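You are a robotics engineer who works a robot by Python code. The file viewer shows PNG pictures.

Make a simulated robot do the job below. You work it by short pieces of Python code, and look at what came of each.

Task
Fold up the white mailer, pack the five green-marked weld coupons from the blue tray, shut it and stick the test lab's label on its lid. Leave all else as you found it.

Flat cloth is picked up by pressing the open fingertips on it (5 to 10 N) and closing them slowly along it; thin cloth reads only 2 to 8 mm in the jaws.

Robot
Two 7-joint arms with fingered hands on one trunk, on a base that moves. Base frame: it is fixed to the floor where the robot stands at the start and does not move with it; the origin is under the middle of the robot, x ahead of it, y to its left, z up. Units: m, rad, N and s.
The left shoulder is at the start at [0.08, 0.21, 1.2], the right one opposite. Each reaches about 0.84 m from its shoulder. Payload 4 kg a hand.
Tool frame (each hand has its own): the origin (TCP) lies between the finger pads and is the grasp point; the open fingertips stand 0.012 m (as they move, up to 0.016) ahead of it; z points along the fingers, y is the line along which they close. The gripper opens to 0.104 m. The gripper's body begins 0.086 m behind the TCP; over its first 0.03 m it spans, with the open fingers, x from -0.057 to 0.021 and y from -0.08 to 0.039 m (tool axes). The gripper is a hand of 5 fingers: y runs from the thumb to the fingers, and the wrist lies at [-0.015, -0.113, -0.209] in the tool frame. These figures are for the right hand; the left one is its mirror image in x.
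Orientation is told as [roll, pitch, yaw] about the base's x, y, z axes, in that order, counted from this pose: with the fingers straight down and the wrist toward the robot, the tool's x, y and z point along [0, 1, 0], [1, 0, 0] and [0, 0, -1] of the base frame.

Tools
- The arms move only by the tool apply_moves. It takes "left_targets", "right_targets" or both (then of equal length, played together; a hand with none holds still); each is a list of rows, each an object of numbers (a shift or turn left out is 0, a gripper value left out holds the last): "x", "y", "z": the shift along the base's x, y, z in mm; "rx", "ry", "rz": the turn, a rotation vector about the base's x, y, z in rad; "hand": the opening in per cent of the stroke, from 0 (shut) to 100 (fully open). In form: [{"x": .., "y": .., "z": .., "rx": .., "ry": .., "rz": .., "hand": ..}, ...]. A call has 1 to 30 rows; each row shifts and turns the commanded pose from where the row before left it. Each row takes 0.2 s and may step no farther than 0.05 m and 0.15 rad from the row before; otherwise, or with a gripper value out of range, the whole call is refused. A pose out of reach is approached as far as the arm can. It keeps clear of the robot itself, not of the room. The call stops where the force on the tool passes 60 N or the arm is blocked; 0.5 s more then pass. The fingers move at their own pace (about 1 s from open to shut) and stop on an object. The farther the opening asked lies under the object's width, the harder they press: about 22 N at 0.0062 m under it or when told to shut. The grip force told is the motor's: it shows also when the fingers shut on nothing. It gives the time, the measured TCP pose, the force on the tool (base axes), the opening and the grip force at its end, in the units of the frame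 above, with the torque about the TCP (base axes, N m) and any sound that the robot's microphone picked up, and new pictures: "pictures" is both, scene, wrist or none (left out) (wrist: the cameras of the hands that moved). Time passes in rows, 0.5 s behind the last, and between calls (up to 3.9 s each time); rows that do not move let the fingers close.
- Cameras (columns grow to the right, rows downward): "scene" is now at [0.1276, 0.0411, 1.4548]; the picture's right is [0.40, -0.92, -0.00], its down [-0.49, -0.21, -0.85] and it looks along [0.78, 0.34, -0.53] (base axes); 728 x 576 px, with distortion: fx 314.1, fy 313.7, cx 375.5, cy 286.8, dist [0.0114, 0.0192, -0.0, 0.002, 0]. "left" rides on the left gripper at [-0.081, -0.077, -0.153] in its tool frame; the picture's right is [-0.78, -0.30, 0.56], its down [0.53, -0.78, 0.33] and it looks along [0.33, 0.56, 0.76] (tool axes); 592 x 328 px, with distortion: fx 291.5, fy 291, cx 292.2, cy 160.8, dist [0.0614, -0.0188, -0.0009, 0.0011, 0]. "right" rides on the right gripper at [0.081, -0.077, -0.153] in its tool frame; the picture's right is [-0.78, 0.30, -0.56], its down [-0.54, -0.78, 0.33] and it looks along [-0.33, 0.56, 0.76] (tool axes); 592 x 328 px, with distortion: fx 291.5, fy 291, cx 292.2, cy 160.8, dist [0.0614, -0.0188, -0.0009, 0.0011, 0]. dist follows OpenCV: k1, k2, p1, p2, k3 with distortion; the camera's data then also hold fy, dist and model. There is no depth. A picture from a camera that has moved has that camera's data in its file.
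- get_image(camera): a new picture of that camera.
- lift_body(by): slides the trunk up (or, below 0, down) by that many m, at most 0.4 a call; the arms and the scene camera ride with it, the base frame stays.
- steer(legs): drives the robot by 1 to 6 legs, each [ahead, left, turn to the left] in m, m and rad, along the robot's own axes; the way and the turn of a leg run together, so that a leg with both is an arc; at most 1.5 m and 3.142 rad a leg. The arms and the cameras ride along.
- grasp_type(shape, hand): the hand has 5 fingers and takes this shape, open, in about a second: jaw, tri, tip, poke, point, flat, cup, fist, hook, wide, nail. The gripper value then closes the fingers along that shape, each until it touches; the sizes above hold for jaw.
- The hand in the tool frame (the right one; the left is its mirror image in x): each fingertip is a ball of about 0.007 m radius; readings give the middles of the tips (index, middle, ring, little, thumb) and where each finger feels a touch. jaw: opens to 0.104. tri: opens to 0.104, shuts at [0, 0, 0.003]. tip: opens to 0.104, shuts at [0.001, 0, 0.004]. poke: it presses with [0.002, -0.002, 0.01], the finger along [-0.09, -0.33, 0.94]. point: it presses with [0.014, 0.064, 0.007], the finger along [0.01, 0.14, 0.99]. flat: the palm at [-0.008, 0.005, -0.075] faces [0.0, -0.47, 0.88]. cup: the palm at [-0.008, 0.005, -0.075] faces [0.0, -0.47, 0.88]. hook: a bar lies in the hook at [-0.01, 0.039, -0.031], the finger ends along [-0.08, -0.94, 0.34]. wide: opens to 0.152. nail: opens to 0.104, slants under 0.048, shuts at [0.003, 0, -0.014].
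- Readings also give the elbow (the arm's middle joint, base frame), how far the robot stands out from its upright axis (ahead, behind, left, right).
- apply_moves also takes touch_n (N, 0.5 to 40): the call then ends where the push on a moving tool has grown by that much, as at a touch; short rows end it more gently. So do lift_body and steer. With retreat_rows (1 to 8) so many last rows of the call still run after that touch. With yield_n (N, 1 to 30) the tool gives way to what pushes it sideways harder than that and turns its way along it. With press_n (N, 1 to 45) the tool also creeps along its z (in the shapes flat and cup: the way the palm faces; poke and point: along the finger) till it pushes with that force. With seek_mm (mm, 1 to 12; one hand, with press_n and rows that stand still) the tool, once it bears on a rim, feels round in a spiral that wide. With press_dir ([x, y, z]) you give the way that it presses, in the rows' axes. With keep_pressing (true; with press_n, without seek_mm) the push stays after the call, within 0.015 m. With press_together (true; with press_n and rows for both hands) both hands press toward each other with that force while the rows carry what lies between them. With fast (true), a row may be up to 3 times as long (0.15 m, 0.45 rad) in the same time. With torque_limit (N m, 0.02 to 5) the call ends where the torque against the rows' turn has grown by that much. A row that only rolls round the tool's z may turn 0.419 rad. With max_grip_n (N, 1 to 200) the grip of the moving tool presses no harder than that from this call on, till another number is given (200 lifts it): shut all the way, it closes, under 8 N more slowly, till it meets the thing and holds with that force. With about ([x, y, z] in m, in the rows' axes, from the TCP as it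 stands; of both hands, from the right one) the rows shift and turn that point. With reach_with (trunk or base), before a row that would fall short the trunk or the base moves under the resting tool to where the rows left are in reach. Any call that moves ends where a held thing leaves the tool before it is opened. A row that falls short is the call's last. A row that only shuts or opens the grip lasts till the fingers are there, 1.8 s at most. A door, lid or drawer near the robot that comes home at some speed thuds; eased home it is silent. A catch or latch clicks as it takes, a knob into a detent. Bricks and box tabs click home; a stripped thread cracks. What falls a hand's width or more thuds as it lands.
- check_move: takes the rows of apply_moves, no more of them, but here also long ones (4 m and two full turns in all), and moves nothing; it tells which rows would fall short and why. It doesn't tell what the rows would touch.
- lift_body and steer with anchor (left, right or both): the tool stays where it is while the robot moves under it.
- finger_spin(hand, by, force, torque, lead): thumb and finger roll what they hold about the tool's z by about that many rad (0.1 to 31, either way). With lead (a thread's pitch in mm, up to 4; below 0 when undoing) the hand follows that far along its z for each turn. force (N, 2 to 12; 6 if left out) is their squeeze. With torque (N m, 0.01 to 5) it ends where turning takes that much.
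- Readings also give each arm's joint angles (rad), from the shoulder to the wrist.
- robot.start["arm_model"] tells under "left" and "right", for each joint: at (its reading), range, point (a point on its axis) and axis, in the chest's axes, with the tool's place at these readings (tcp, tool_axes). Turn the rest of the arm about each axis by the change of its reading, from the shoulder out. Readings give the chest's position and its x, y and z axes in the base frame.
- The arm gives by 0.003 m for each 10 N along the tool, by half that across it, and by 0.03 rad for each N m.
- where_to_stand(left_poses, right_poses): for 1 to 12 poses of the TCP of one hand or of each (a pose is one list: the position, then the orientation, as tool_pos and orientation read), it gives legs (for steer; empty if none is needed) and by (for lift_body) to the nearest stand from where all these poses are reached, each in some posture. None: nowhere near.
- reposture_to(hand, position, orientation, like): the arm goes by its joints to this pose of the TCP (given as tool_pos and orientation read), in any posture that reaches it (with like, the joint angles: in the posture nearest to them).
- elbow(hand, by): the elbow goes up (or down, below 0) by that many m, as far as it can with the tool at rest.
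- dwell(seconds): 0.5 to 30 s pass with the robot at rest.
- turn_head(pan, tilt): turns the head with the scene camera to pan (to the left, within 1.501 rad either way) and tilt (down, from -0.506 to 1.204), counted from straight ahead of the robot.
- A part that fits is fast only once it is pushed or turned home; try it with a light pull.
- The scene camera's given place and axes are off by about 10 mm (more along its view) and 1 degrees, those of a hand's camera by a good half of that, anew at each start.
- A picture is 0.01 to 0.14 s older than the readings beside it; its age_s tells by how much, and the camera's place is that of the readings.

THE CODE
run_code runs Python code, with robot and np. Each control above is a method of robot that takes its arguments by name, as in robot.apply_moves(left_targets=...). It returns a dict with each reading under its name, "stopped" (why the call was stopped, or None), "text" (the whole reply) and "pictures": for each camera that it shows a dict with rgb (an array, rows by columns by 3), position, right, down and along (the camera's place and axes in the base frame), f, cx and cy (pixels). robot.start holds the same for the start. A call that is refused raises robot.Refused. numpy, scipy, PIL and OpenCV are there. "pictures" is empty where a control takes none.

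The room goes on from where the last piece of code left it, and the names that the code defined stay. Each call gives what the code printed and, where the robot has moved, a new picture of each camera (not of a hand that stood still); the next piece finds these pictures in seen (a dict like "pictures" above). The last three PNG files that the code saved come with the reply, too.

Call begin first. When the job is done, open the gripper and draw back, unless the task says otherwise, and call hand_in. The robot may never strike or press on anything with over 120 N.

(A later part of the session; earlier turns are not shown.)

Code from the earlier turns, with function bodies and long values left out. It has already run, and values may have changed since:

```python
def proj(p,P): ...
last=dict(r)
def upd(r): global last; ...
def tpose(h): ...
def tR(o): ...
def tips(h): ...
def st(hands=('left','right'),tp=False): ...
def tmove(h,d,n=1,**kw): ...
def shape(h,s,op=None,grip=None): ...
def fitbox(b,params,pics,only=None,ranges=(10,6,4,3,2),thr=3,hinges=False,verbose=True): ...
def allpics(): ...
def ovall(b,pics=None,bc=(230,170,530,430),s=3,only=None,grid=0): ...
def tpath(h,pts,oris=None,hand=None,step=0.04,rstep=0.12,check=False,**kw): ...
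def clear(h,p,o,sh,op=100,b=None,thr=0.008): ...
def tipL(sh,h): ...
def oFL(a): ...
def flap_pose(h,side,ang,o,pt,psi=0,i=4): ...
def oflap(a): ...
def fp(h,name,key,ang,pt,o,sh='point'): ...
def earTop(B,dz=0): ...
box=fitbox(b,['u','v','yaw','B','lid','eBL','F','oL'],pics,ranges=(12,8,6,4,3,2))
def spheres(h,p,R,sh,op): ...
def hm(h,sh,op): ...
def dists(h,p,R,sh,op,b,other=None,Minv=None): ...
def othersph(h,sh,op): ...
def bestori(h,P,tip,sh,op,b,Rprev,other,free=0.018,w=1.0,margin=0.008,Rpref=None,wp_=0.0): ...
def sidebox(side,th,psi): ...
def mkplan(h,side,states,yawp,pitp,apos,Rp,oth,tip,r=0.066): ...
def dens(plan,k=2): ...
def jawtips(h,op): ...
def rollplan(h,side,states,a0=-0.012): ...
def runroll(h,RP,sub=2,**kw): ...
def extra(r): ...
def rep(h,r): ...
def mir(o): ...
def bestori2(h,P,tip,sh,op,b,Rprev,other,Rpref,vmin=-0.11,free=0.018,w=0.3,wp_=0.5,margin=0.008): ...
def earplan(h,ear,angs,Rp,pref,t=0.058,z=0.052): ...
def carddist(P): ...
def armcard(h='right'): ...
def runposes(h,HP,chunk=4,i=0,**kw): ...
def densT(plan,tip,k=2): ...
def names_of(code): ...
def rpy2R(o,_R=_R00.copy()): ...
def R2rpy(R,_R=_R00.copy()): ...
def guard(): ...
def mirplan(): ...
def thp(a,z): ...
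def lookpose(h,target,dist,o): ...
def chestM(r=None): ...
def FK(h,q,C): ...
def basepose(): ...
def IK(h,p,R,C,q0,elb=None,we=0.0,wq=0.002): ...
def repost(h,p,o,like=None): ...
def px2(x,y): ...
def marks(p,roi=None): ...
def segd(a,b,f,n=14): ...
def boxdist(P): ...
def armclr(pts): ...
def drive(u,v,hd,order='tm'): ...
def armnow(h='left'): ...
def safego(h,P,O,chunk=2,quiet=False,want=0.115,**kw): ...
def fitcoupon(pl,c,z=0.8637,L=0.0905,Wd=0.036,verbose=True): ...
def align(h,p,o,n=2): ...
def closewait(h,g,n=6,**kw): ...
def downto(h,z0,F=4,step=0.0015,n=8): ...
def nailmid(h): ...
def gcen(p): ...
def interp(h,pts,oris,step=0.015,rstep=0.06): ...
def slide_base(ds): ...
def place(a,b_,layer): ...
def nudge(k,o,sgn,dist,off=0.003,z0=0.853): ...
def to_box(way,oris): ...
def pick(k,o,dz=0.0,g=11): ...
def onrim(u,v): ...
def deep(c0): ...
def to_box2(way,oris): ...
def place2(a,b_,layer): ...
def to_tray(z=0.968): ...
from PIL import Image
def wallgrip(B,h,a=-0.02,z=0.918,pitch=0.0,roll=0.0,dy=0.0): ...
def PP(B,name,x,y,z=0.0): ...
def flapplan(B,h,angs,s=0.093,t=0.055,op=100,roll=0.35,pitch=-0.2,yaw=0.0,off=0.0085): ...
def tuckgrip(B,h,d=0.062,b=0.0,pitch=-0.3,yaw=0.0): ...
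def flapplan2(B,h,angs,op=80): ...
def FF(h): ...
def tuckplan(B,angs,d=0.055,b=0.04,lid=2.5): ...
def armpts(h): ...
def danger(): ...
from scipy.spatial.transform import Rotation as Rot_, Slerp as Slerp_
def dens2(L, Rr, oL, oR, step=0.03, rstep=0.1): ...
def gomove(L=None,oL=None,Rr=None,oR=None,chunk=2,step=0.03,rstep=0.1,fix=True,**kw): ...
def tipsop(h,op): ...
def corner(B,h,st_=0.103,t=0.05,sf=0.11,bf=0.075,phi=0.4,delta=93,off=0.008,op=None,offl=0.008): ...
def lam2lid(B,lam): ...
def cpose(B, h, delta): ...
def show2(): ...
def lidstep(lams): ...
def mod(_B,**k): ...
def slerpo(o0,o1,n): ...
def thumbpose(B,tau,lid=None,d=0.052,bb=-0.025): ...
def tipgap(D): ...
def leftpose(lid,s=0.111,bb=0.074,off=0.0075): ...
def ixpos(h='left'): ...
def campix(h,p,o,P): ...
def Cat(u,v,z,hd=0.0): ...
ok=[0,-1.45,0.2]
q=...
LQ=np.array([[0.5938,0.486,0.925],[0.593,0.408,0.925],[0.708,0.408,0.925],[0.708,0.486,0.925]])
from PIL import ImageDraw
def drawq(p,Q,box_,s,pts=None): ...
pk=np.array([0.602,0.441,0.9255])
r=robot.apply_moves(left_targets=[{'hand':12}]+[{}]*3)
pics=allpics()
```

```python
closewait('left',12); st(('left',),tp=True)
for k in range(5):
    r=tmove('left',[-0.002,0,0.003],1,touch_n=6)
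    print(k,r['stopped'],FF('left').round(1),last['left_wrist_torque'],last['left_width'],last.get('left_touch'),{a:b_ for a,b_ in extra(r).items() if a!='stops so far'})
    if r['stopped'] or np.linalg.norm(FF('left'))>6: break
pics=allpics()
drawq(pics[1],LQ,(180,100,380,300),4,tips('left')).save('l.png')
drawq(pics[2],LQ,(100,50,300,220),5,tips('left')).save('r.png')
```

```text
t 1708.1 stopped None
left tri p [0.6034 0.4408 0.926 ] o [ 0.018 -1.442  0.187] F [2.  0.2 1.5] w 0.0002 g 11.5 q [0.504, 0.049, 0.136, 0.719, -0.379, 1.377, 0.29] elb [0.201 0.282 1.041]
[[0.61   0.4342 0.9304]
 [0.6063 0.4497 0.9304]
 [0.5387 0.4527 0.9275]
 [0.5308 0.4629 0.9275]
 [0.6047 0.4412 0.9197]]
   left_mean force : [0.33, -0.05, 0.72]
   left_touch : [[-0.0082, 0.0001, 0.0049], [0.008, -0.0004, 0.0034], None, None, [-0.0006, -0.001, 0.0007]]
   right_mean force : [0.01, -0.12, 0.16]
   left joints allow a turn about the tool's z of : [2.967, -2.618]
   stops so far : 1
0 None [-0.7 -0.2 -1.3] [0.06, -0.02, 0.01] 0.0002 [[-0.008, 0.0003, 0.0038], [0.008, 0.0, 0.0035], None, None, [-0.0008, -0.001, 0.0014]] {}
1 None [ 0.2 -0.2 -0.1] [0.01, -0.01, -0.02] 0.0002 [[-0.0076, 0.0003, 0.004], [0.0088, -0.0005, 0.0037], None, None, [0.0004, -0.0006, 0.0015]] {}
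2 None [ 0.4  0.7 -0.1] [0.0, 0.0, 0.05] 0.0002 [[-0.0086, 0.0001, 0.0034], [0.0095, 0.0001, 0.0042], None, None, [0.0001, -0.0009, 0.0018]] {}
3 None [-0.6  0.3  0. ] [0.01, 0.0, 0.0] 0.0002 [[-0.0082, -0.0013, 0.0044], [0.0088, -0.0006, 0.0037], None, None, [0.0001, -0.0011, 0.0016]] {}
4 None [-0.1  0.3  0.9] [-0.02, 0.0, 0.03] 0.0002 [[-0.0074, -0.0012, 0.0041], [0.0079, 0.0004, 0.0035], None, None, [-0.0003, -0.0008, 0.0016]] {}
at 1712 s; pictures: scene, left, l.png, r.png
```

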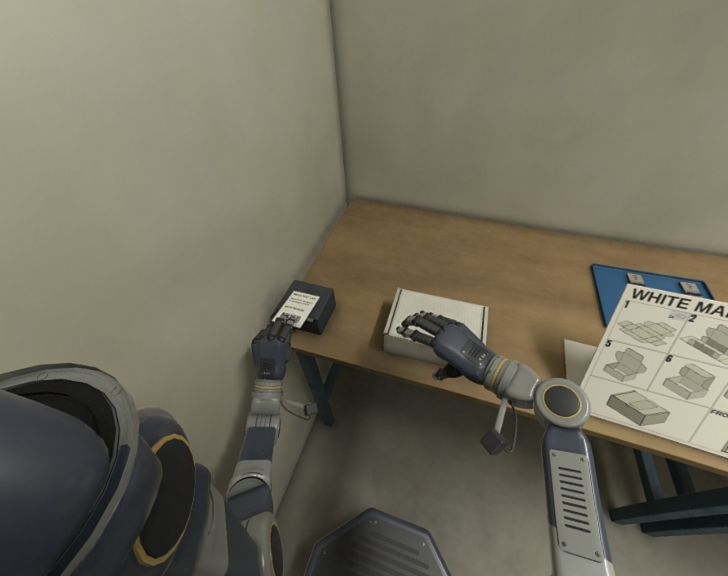

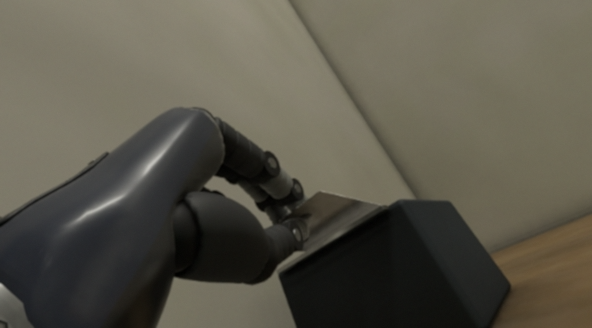

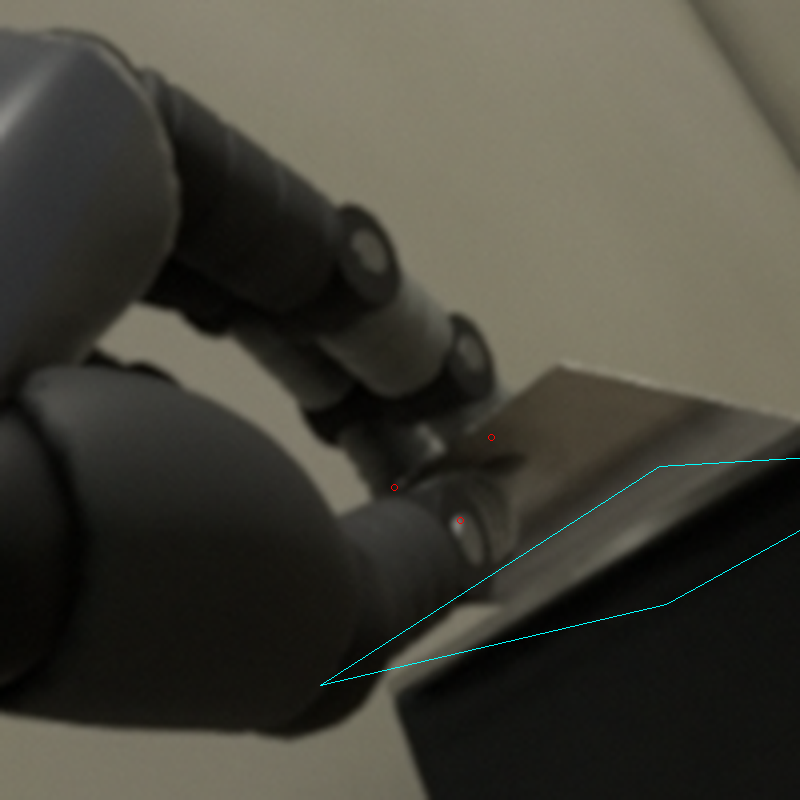

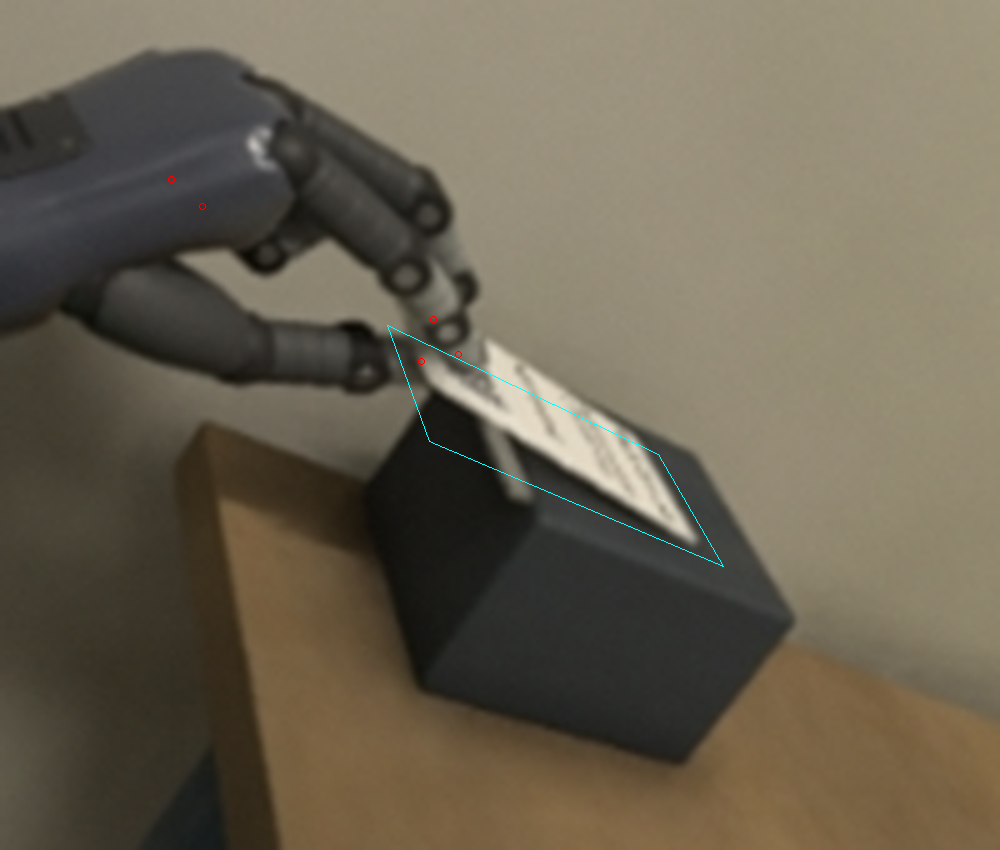

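```python
p_,o_=tpose('left')
r=gomove([p_+[0,0,0.025],p_+[-0.005,-0.02,0.06],p_+[-0.005,-0.06,0.075]],[ok]*3,step=0.02)
st(('left',)); print(danger())
pics=allpics()
drawq(pics[1],None,(220,130,460,300),4,tips('left')).save('l.png')
drawq(pics[2],None,(100,20,330,200),5,tips('left')).save('r.png')
drawq(pics[0],None,(240,250,360,370),7,tips('left')).save('s.png')
```

```text
t 1714.9 stopped None
left tri p [0.5866 0.3836 1.0157] o [-0.045 -1.45   0.241] F [0.8 0.4 0.3] w 0.0002 g 11.6 q [0.463, -0.257, -0.033, 1.316, -0.225, 1.058, 0.223] elb [0.117 0.244 1.057]
   left_touch : [[-0.0087, -0.001, 0.002], [0.0093, 0.0002, 0.0043], None, None, [0.0001, -0.0006, 0.0036]]
   left joints allow a turn about the tool's z of : [2.793, -2.793]
   stops so far : 1
[]
at 1715 s; pictures: scene, left, l.png, r.png, s.png
```

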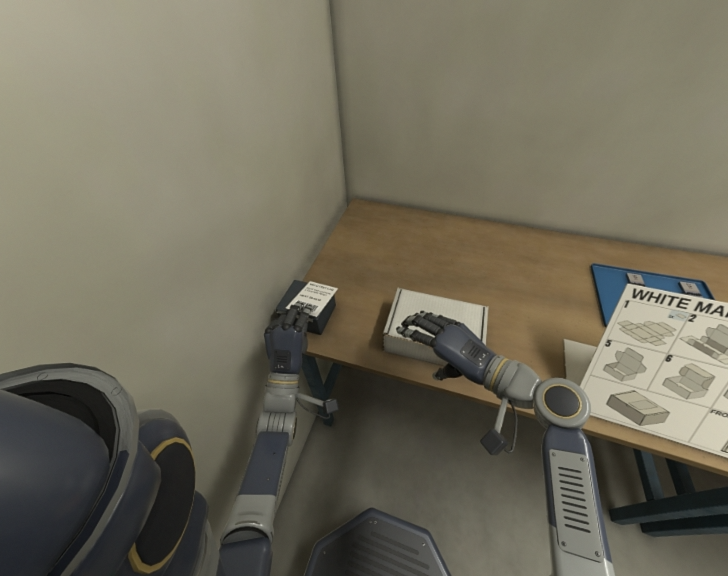

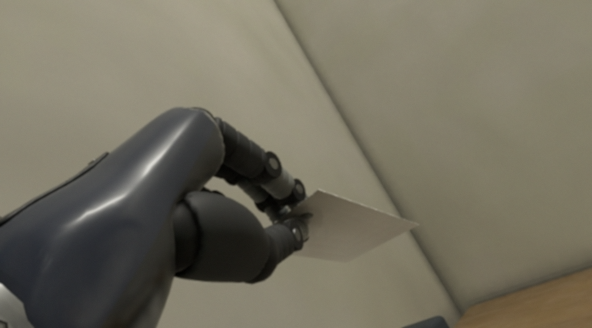

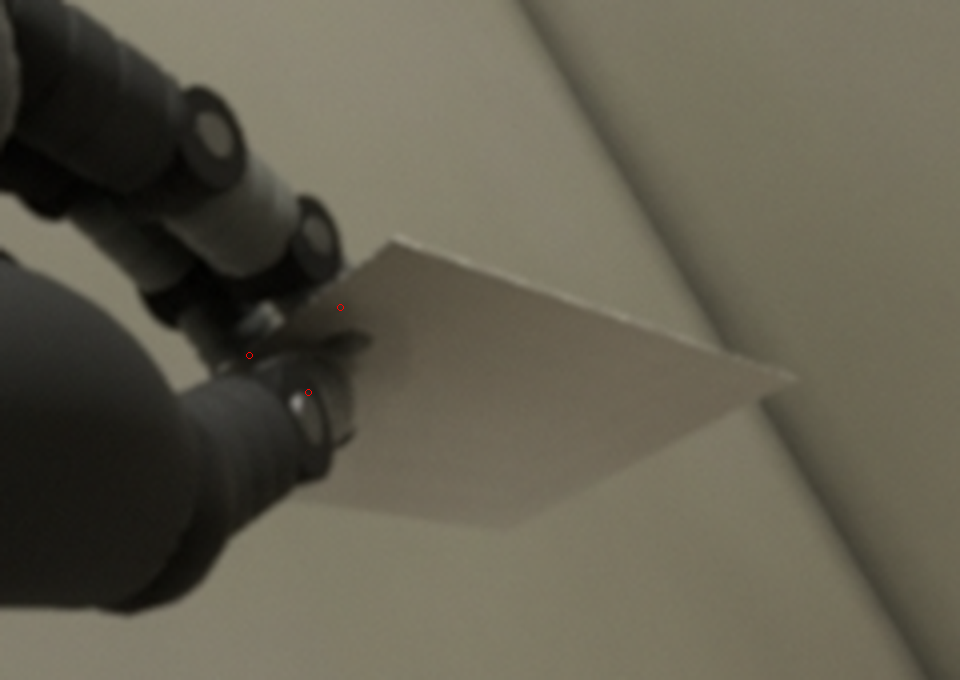

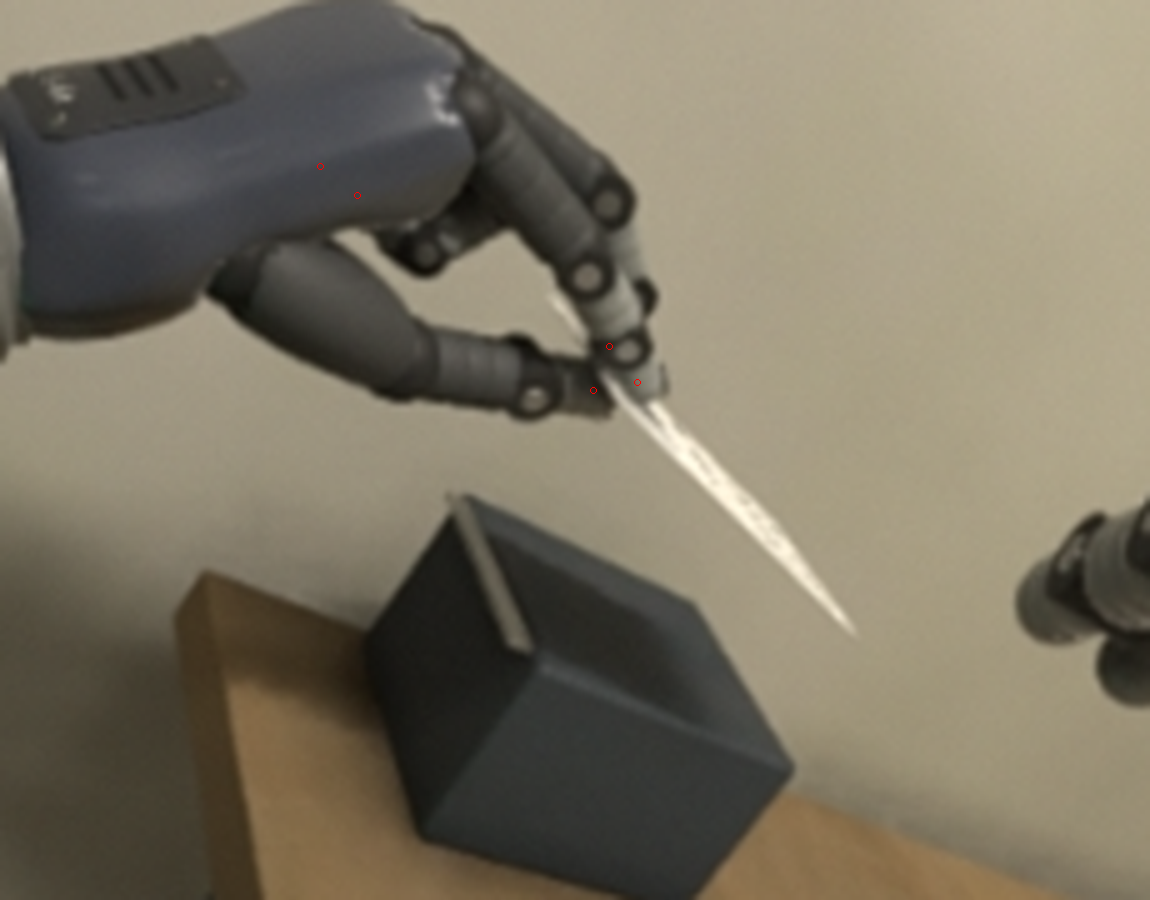

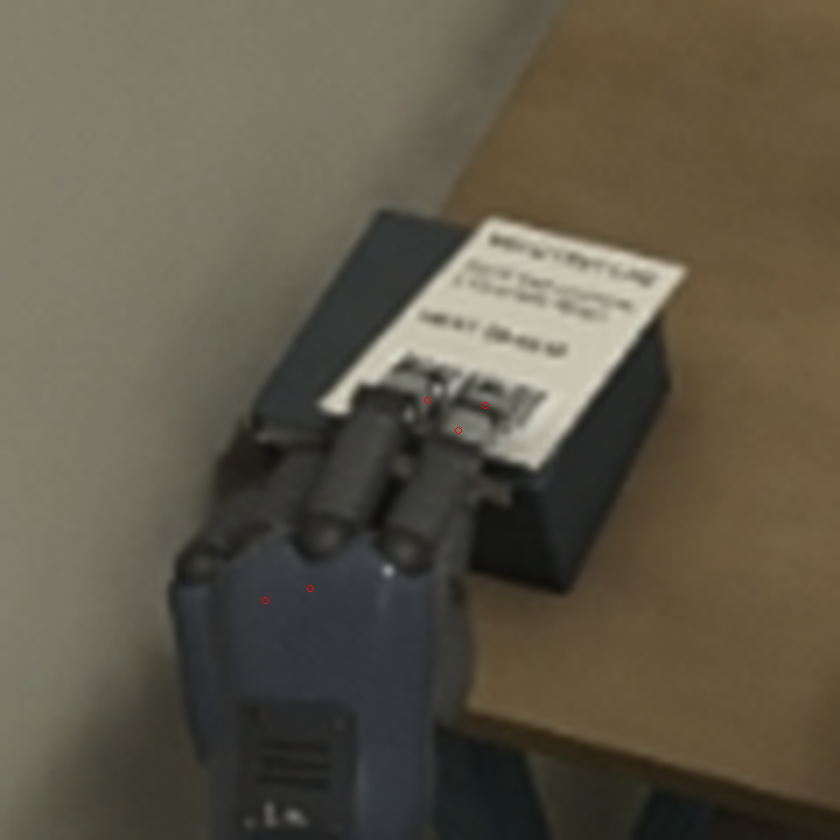

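```python
from scipy.optimize import least_squares
def px(c,off,s): return np.array(c)/s+np.array(off)-0.5
obs=[(pics[1],1,px((396,238),(220,130),4),1),(pics[1],2,px((800,378),(220,130),4),1),(pics[1],3,px((508,530),(220,130),4),1),
     (pics[2],2,px((858,638),(100,20),5),0.7),(pics[2],0,px((550,297),(100,20),5),0.5),
     (pics[0],0,px((320,406),(240,250),7),0.6),(pics[0],1,px((540,469),(240,250),7),0.6),(pics[0],2,px((686,269),(240,250),7),0.6),(pics[0],3,px((490,217),(240,250),7),0.6)]
LBL,LBW=0.115,0.078
def lcorn(x,L_=None,W_=None):
    L_=L_ or LBL; W_=W_ or LBW
    R=Rot_.from_euler('xyz',x[3:6]).as_matrix()
    return x[:3]+np.array([[-L_/2,W_/2,0],[-L_/2,-W_/2,0],[L_/2,-W_/2,0],[L_/2,W_/2,0]])@R.T
def resl(x):
    Q=lcorn(x); return np.concatenate([w*(np.ravel(proj(p,Q[i:i+1]))-uv) for p,i,uv,w in obs])
s_=least_squares(resl,[0.63,0.39,1.0,0,0.3,0]); print(s_.x.round(4),np.degrees(s_.x[3:]).round(1),s_.fun.round(1))
p_,o_=tpose('left'); Rh=tR(o_)
Rl=Rot_.from_euler('xyz',s_.x[3:6]).as_matrix()
LinH=(Rh.T@(s_.x[:3]-p_),Rh.T@Rl); print(LinH[0].round(4),LinH[1].round(3))
print('tips in label frame',((tips('left')-s_.x[:3])@Rl).round(4))
```

```text
[ 0.6346  0.3888  1.0033 -0.0033  0.2405 -0.0317] [-0.2 13.8 -1.8] [ 0.   0.1  0.4 -0.4 -0.5  0.3  0.4  1.2 -0.7 -0.6 -0.7 -0.4 -0.4 -0.2  0.3 -0.3 -0.1 -0.3]
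[-0.0042 -0.0065  0.0492] [[-0.218  0.974 -0.056]
 [-0.124  0.029  0.992]
 [ 0.968  0.223  0.114]]
tips in label frame [[-0.044  -0.0149  0.0057]
 [-0.0485  0.0029  0.0056]
 [-0.1188  0.0027 -0.0128]
 [-0.1257  0.0136 -0.0154]
 [-0.0465 -0.0063 -0.0052]]
at 1715 s; pictures: none, as the robot has not moved
```

```python
import cv2
Hh=cv2.getPerspectiveTransform(np.float32([[745,582],[982,628],[912,775],[662,748]]),np.float32([[0.0765,0.117],[0.0765,-0.117],[-0.0765,-0.117],[-0.0765,0.117]]))
q=cv2.perspectiveTransform(np.float32([[[843,624],[920,637],[864,751],[786,742]]]),Hh)[0]; print(q.round(4),q.mean(0).round(4))
r=gomove(Rr=[np.array([0.58,-0.03,1.08]),np.array([0.62,-0.08,1.08])],oR=[[0,-0.5,0.7],[0,-0.35,0.45]],fix=False); st(('right',)); print(armcard('right'))
r=robot.turn_head(pan=0.05,tilt=0.85); upd(r)
pics=allpics()
b=fitbox(mod(box,lid=91,B=90,F=89),['u','v','yaw'],[pics[0],pics[2]],only=['lid','F','oL','oR','sL','sR'])
ovall(b,pics,bc=(290,230,490,390),s=4,only=['lid','F','oL','oR','sL','sR'])
```

```text
[[ 0.0558  0.0173]
 [ 0.0568 -0.0597]
 [-0.0586 -0.0587]
 [-0.0588  0.0166]] [-0.0012 -0.0211]
t 1720.2 stopped None
right jaw p [ 0.62   -0.0786  1.0783] o [-0.001 -0.355  0.452] F [0.2 0.3 1. ] w 0.101 g 0.0 q [-0.899, 0.414, 1.22, 2.018, 0.337, -1.464, -0.81] elb [ 0.257 -0.034  1.064]
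   left_touch : [[-0.0081, -0.0015, 0.0032], [0.0109, -0.0006, 0.0028], None, None, [0.0005, -0.0005, 0.0031]]
   right joints allow a turn about the tool's z of : [4.189, -3.491]
   stops so far : 1
0.206
{'u': 0.7094, 'v': 0.0992, 'yaw': 0.0275} n [40, 44] med 0.03
at 1721 s; pictures: scene, right, ov.png
```

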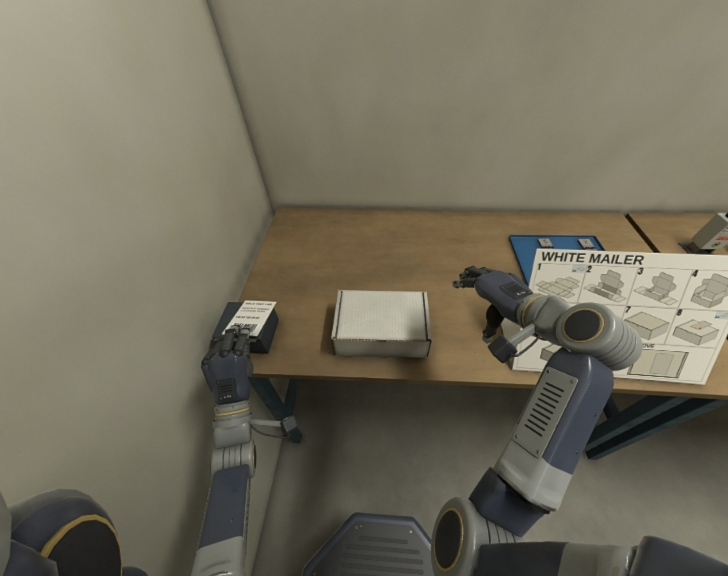

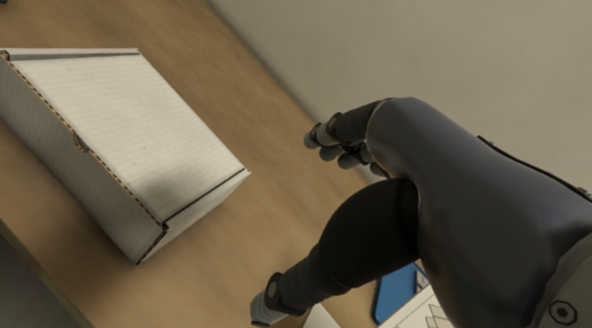

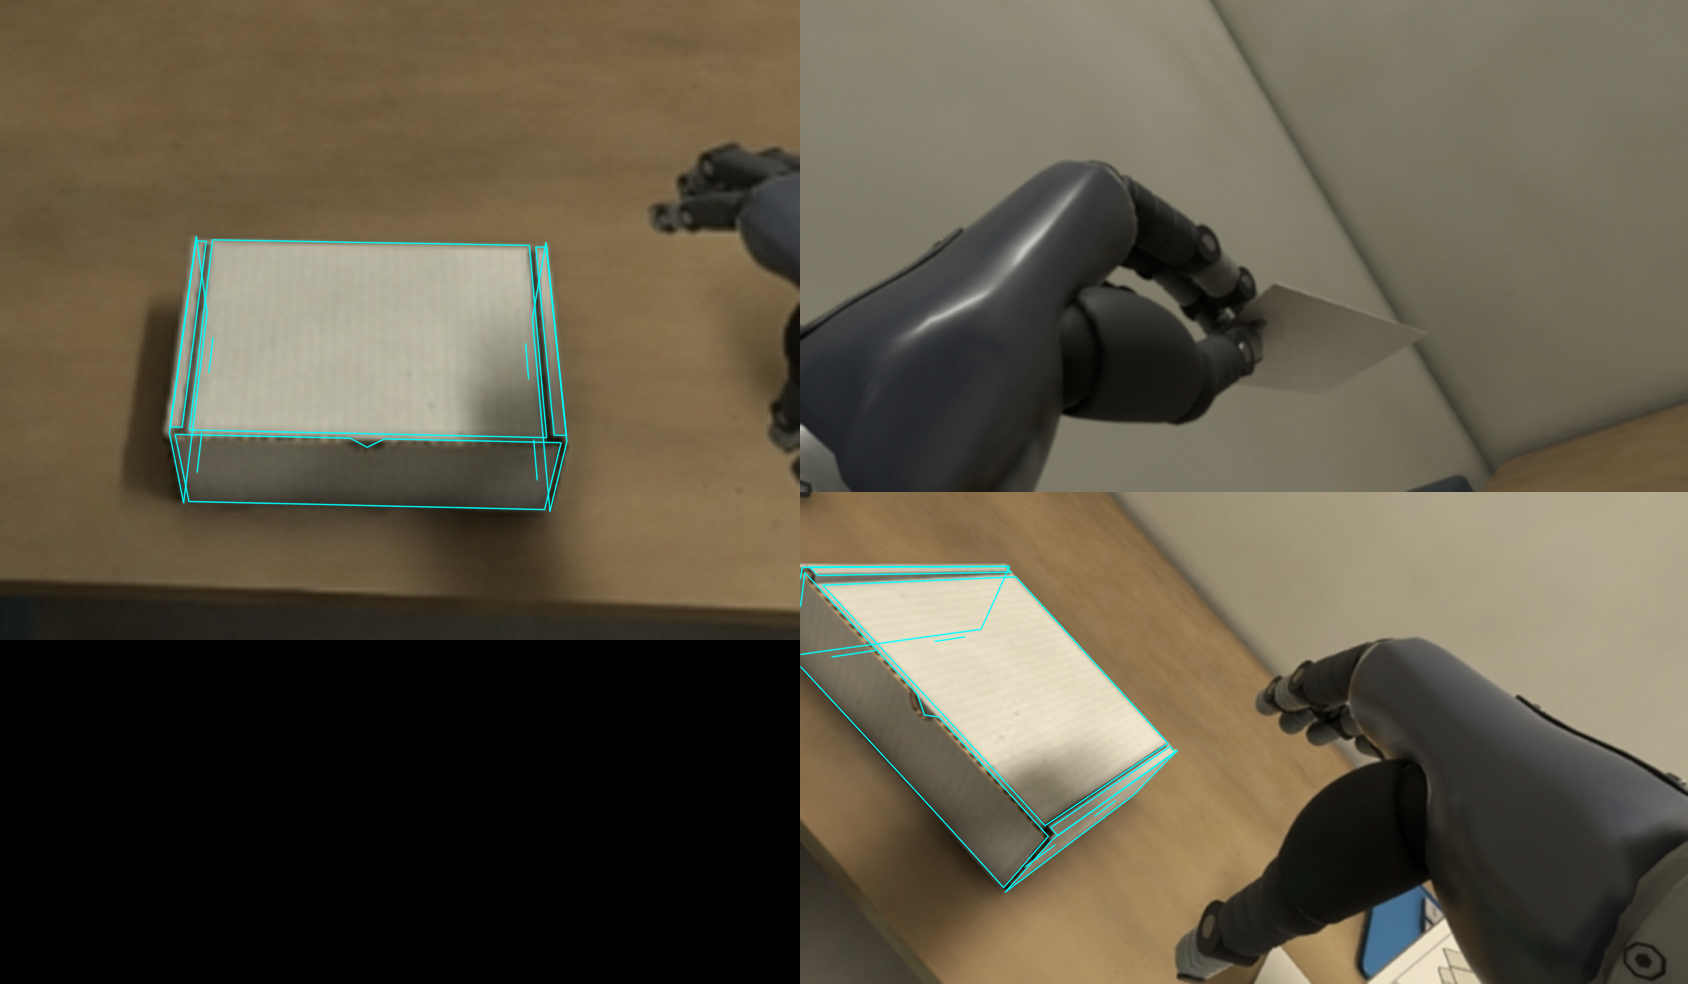

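```python
box.update(u=0.7094,v=0.0992,yaw=0.0275,lid=91,B=90,F=89)
ZL=0.9345
def placepose(theta,lift=0.0,da=0.0,db=0.0,dyaw=0.0):
    y=box['yaw']+dyaw; Rl=Rot_.from_euler('xyz',[0,theta,y]).as_matrix()
    far=PP(box,'base',0.0575+da,-0.021+db,0); far[2]=ZL+lift
    c=far-Rl@np.array([LBL/2,0,0]); Rh=Rl@LinH[1].T
    return c-Rh@LinH[0],list(R2rpy(Rh))
for th in (14,17,20,23):
    p,o=placepose(np.radians(th)); print(th,p.round(4),np.round(o,3),clear('left',p,o,'tri',2,box,thr=0.02))
p,o=placepose(np.radians(19))
print(tipL('poke','right'))
oP=[0,-0.25,1.15]; tp=np.array([0.002,-0.002,0.003]); PF=PP(box,'base',0.05,-0.021,0); PF[2]=ZL+0.0095
pP=PF-tR(oP)@tp; print(pP,clear('right',pP,oP,'poke',100,box,thr=0.02))
for (u,v) in ((0.16,-0.06),(0.18,-0.08),(0.20,-0.06)):
    C2=Cat(u+0.005,v-0.003,1.345,-0.008)
    q,J,e1,e2=IK('left',p,tR(o),C2,np.array([-0.3,-0.3,0,1.2,0.5,1.0,-0.5])); print(u,v,'L',q.round(2),J[3].round(2),J[5].round(2),round(e1,3))
    q,J,e1,e2=IK('right',pP,tR(oP),C2,np.array(last['right_joint angles'])); print(u,v,'R',q.round(2),J[3].round(2),J[5].round(2),round(e1,3),carddist(np.linspace(J[3],J[5],8)).min().round(3))
```

```text
14 [0.6641 0.0702 0.9609] [-0.011 -1.447  0.266] [('thumb', 'F', -2), ('thumb', 'lid', 3), ('thumb', 'tuck', 3)]
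17 [0.6657 0.0703 0.9663] [ 0.06  -1.396  0.196] [('thumb', 'F', 5), ('thumb', 'lid', 9), ('thumb', 'tuck', 9)]
20 [0.6675 0.0703 0.9716] [ 0.099 -1.344  0.157] [('thumb', 'F', 12), ('thumb', 'lid', 16), ('thumb', 'tuck', 16)]
23 [0.6695 0.0704 0.9768] [ 0.123 -1.292  0.134] [('thumb', 'F', 19)]
[0.003  0.001  0.0035]
[0.7623 0.0799 0.9474] [('index', 'B', 18), ('index', 'lid', 3)]
0.16 -0.06 L [-0.38 -0.05 -0.13  1.05  0.73  1.25 -0.69] [0.21 0.16 1.05] [0.44 0.03 0.9 ] 0.0
0.16 -0.06 R [-0.68  0.94  0.9   0.64  0.18 -1.   -1.31] [ 0.41 -0.12  1.16] [ 0.71 -0.07  1.12] 0.0 0.157
0.18 -0.08 L [-0.32 -0.13 -0.13  1.12  0.67  1.23 -0.65] [0.21 0.15 1.05] [0.44 0.03 0.9 ] 0.0
0.18 -0.08 R [-0.77  0.9   0.89  0.71  0.18 -0.99 -1.26] [ 0.42 -0.13  1.15] [ 0.71 -0.07  1.12] 0.0 0.157
0.2 -0.06 L [-0.34 -0.15 -0.22  1.13  0.73  1.29 -0.72] [0.22 0.17 1.05] [0.44 0.03 0.9 ] 0.0
0.2 -0.06 R [-0.83  0.81  0.9   0.89  0.23 -1.07 -1.25] [ 0.41 -0.11  1.13] [ 0.71 -0.07  1.12] 0.0 0.157
at 1721 s; pictures: none, as the robot has not moved
```

```python
p_,o_=tpose('left')
r=gomove([p_+[-0.02,-0.03,0.025]],[ok])
r=gomove(Rr=[np.array([0.56,0.08,1.13])],oR=[[0,-0.4,0.9]],fix=False)
shape('right','poke')
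st()
slide_base([(0.083,-0.148)])
st(); print(danger(),armcard('right'))
```

```text
t 1726.5 stopped None
left tri p [0.5662 0.355  1.0405] o [ 0.024 -1.448  0.175] F [0.4 0.4 0.2] w 0.0002 g 12.1 q [0.492, -0.382, -0.105, 1.477, -0.218, 1.011, 0.176] elb [0.087 0.227 1.072]
right poke p [0.5583 0.0808 1.1297] o [-0.003 -0.397  0.893] F [ 0.6 -0.1  0.1] w 0.0001 g 0.0 q [-1.117, 0.487, 1.038, 2.084, 0.353, -1.618, -0.777] elb [ 0.245 -0.011  1.073]
   left_touch : [[-0.0077, -0.0008, 0.0017], [0.0091, -0.0001, 0.0029], None, None, [0.001, -0.0011, 0.003]]
   stops so far : 1
base [ 0.2034 -0.0768 -0.01  ]  {'stops so far': 1}
t 1728.5 stopped None
left tri p [0.6515 0.2046 1.0404] o [ 0.008 -1.449  0.19 ] F [-0.4  0.8  0.1] w 0.0002 g 12.4 q [0.494, -0.38, -0.108, 1.475, -0.215, 1.012, 0.173] elb [0.173 0.078 1.074]
right poke p [ 0.6408 -0.0707  1.1296] o [ 0.003 -0.399  0.898] F [0.3 0.3 0. ] w 0.0001 g 0.0 q [-1.11, 0.489, 1.038, 2.082, 0.361, -1.627, -0.78] elb [ 0.327 -0.16   1.075]
   left_touch : [[-0.01, -0.0012, 0.0024], [0.0092, -0.0001, 0.0029], None, None, [0.0007, -0.0009, 0.0029]]
   stops so far : 1
[] 0.191
at 1729 s; pictures: scene, right, left
```

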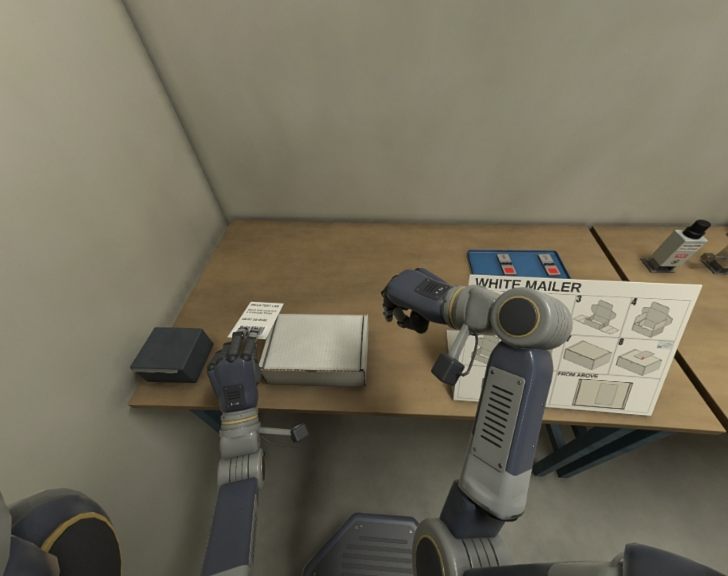

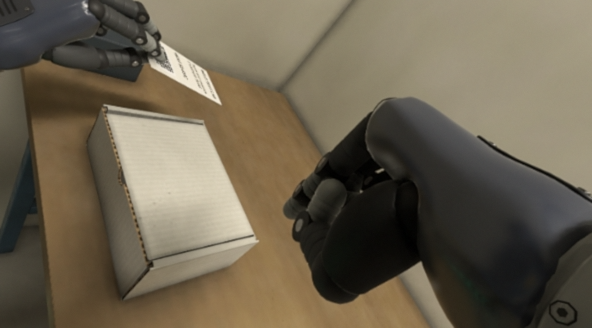

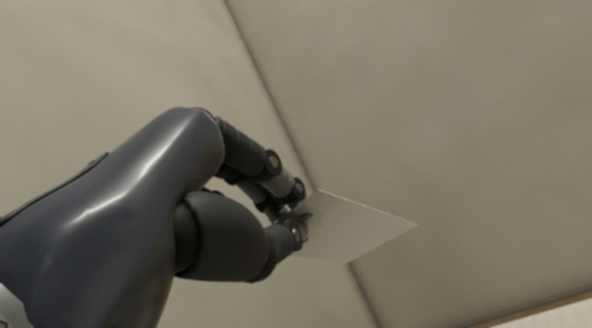

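```python
TH18=np.radians(18)
p2,o2=placepose(TH18,lift=0.05); p3,o3=placepose(TH18,lift=0.02)
print(tpath('left',[p2,p3,placepose(TH18)[0]],[o2,o3,o3],check=True)[:120])
r=gomove([p2,p3],[o2,o3],step=0.025)
r=gomove(Rr=[np.array([0.69,-0.05,1.07])],oR=[[0,-0.3,1.1]],fix=False)
align('left',p3,o3)
st(); print(danger(),armcard('right'))
def labnow():
    p_,o_=tpose('left'); Rh=tR(o_); c=p_+Rh@LinH[0]; Rl=Rh@LinH[1]
    return lcorn(np.r_[c,Rot_.from_matrix(Rl).as_euler('xyz')])
def targ():
    Q=np.array([PP(box,'base',a_,b_-0.021,0) for a_,b_ in((-LBL/2,LBW/2),(-LBL/2,-LBW/2),(LBL/2,-LBW/2),(LBL/2,LBW/2))]); Q[:,2]=ZL; return Q
def drawm(p,Qs,box_,s):
    im=Image.fromarray(p['rgb']).crop(box_).resize(((box_[2]-box_[0])*s,(box_[3]-box_[1])*s),Image.LANCZOS); d=ImageDraw.Draw(im)
    for Q,col in zip(Qs,((0,255,255),(255,0,0),(0,200,0))):
        q=[((x+0.5-box_[0])*s,(y+0.5-box_[1])*s) for x,y in proj(p,Q)]; d.line(q+q[:1],fill=col)
    return im
def lidq(): return np.array([PP(box,'lid',s_,b_,-0.0015) for s_,b_ in((0,0.105),(0,-0.105),(0.146,-0.105),(0.146,0.105))])
pics=allpics()
drawm(pics[0],[labnow(),targ(),lidq()],(240,280,400,410),6).save('s.png')
drawm(pics[1],[labnow(),targ(),lidq()],(220,150,560,328),3).save('l.png')
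drawm(pics[2],[labnow(),targ(),lidq()],(30,40,330,328),3).save('r.png')
```

```text
every row is in reach
left fingertips at the last pose, as now bent (base frame): [[0.672, -0.04, 0.971], [0.672, -0.022
t 1736.0 stopped None
left tri p [0.6664 0.0698 0.9872] o [ 0.084 -1.375  0.172] F [-0.1  0.3  0.6] w 0.0002 g 12.3 q [0.742, -0.38, -0.747, 1.232, 0.093, 1.121, -0.386] elb [0.185 0.063 1.071]
right poke p [ 0.6904 -0.0474  1.0677] o [-0.001 -0.301  1.097] F [-0.4  0.  -0.3] w 0.0001 g 0.0 q [-0.913, 0.595, 0.927, 1.693, 0.368, -1.609, -1.04] elb [ 0.369 -0.148  1.09 ]
   left_touch : [[-0.0075, -0.0014, 0.003], [0.0084, 0.0002, 0.0038], None, None, [-0.0001, -0.0011, 0.0034]]
   left joints allow a turn about the tool's z of : [1.571, -1.396]
   stops so far : 1
[] 0.143
at 1736 s; pictures: scene, right, left, s.png, l.png, r.png
```

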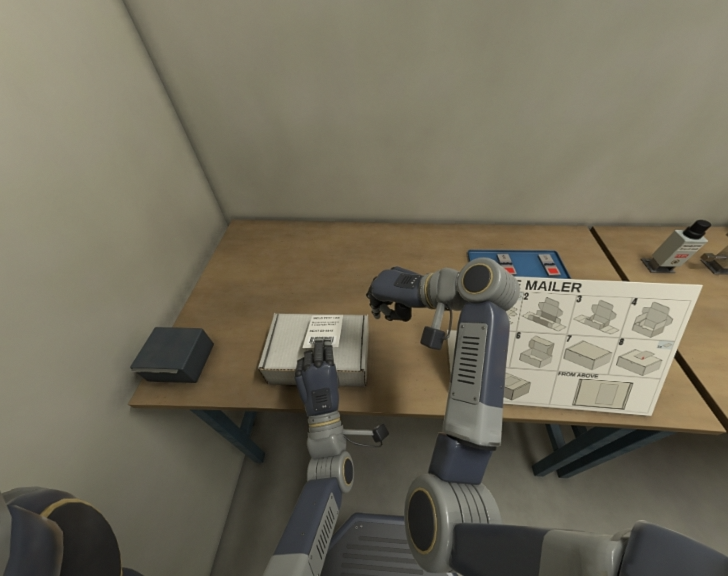

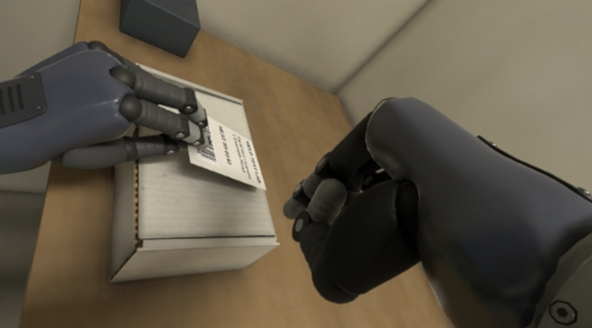

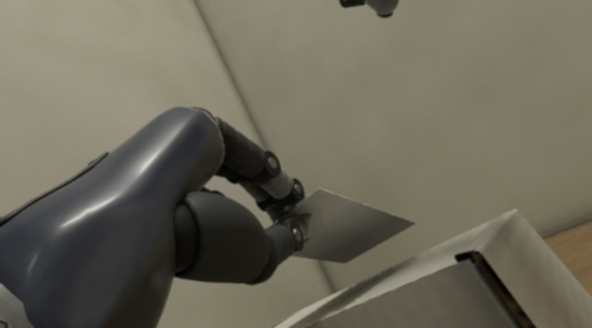

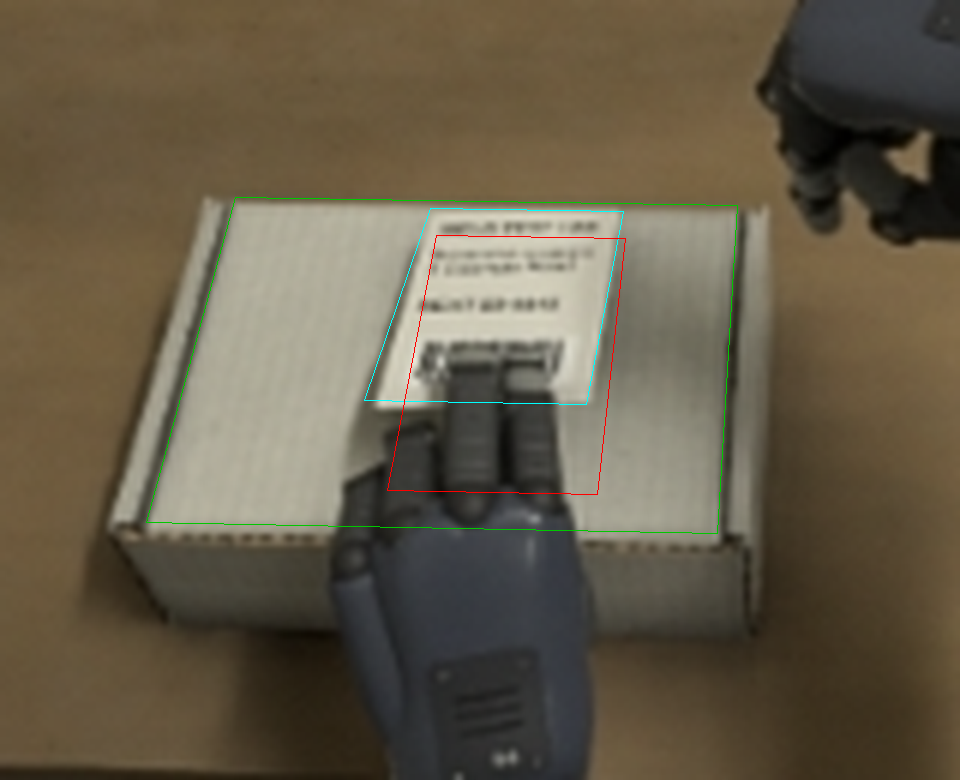

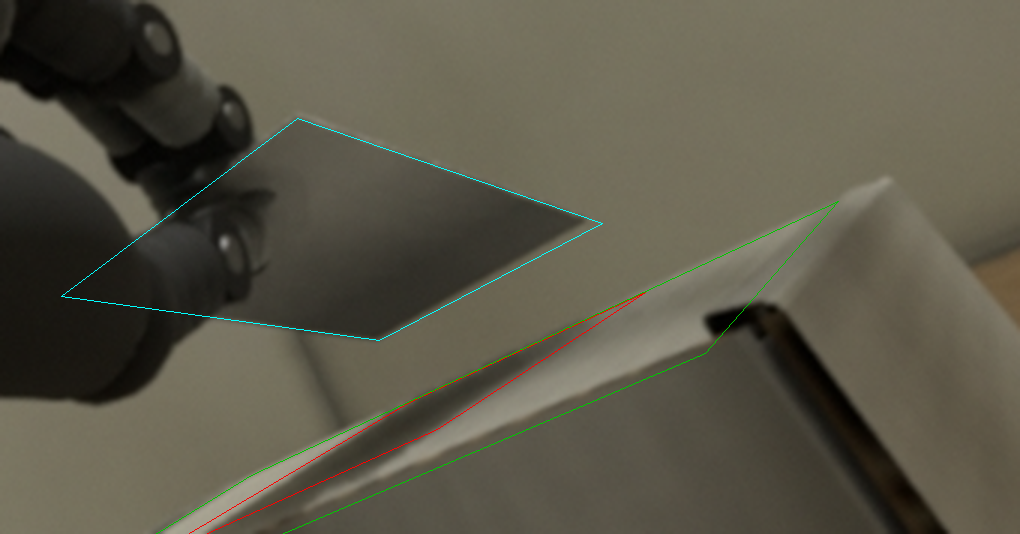

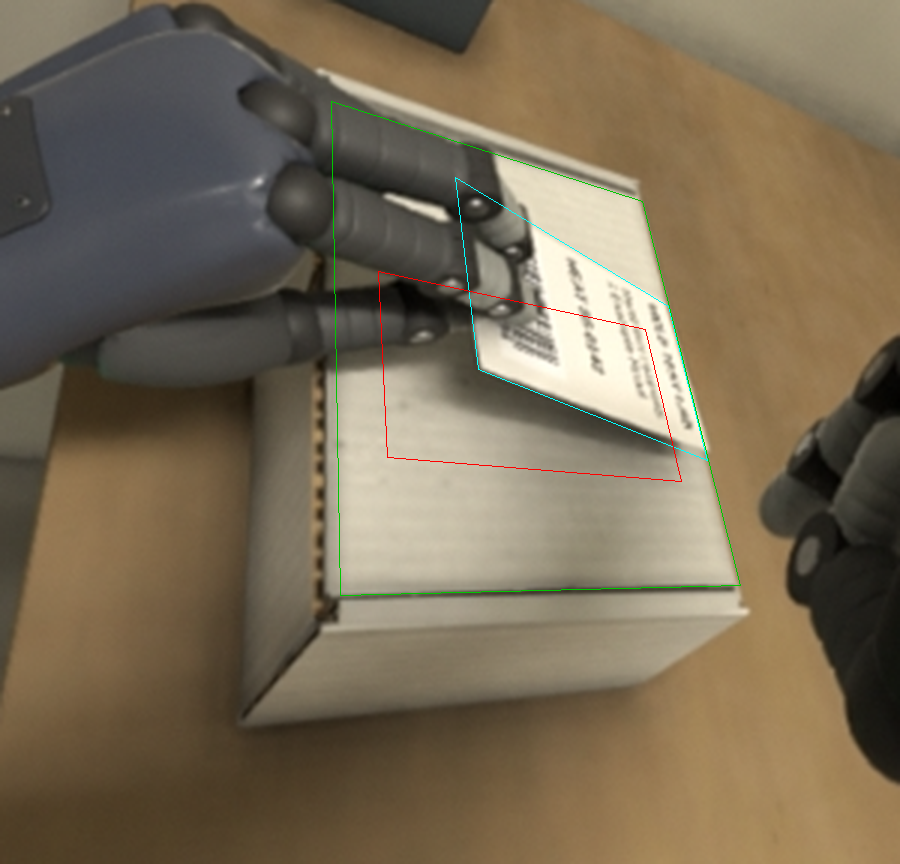

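```python
obs=[(pics[1],1,px((299,116),(220,150),3),1),(pics[1],2,px((586,220),(220,150),3),1),(pics[1],3,px((374,338),(220,150),3),1),
     (pics[2],1,px((480,370),(30,40),3),0.8),(pics[2],2,px((706,453),(30,40),3),0.8),
     (pics[0],0,px((375,406),(240,280),6),0.6),(pics[0],2,px((620,211),(240,280),6),0.6),(pics[0],3,px((428,208),(240,280),6),0.6)]
s_=least_squares(resl,[0.71,0.078,0.972,0,0.31,0.03]); print(s_.x.round(4),np.degrees(s_.x[3:]).round(1),s_.fun.round(1))
p_,o_=tpose('left'); Rh=tR(o_); Rl=Rot_.from_euler('xyz',s_.x[3:6]).as_matrix()
LinH=(Rh.T@(s_.x[:3]-p_),Rh.T@Rl)
p4,o4=placepose(TH18,lift=0.008); p5,o5=placepose(TH18,lift=0.001)
r=gomove([p4],[o4],step=0.006); align('left',p4,o4)
r=tpath('left',[(p4+p5)/2,p5],[o5,o5],touch_n=2); print(r['stopped'],extra(r))
r=robot.dwell(seconds=0.5); upd(r); st(('left',)); print(p5,labnow().round(4))
pics=allpics()
drawm(pics[0],[labnow(),targ(),lidq()],(240,280,400,410),6).save('s.png')
drawm(pics[1],[labnow(),targ(),lidq()],(220,150,560,328),3).save('l.png')
drawm(pics[2],[labnow(),targ(),lidq()],(30,40,330,328),3).save('r.png')
```

```text
[ 0.7122  0.0787  0.972  -0.0106  0.2999  0.0498] [-0.6 17.2  2.9] [-0.2 -0.   1.5 -0.2 -1.3  0.5 -0.3 -0.1  1.3  0.1 -1.  -0.  -0.2 -0.4 -0.4  0.1]
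None {'stops so far': 1}
t 1738.6 stopped None
left tri p [0.6637 0.0691 0.9695] o [ 0.167 -1.36   0.059] F [0.1 0.4 0.5] w 0.0002 g 11.9 q [0.717, -0.353, -0.717, 1.175, 0.073, 1.136, -0.356] elb [0.19  0.07  1.068]
   left_mean force : [-0.15, 0.17, -0.59]
   left_touch : [[-0.0081, -0.0009, 0.0025], [0.0083, -0.0004, 0.0033], None, None, [0.0003, -0.0012, 0.003]]
   right_mean force : [0.31, -0.12, 0.26]
   stops so far : 1
[0.667  0.0704 0.969 ] [[0.6541 0.1145 0.9718]
 [0.6558 0.0365 0.9714]
 [0.765  0.0391 0.9356]
 [0.7634 0.117  0.936 ]]
at 1739 s; pictures: scene, left, s.png, l.png, r.png
```

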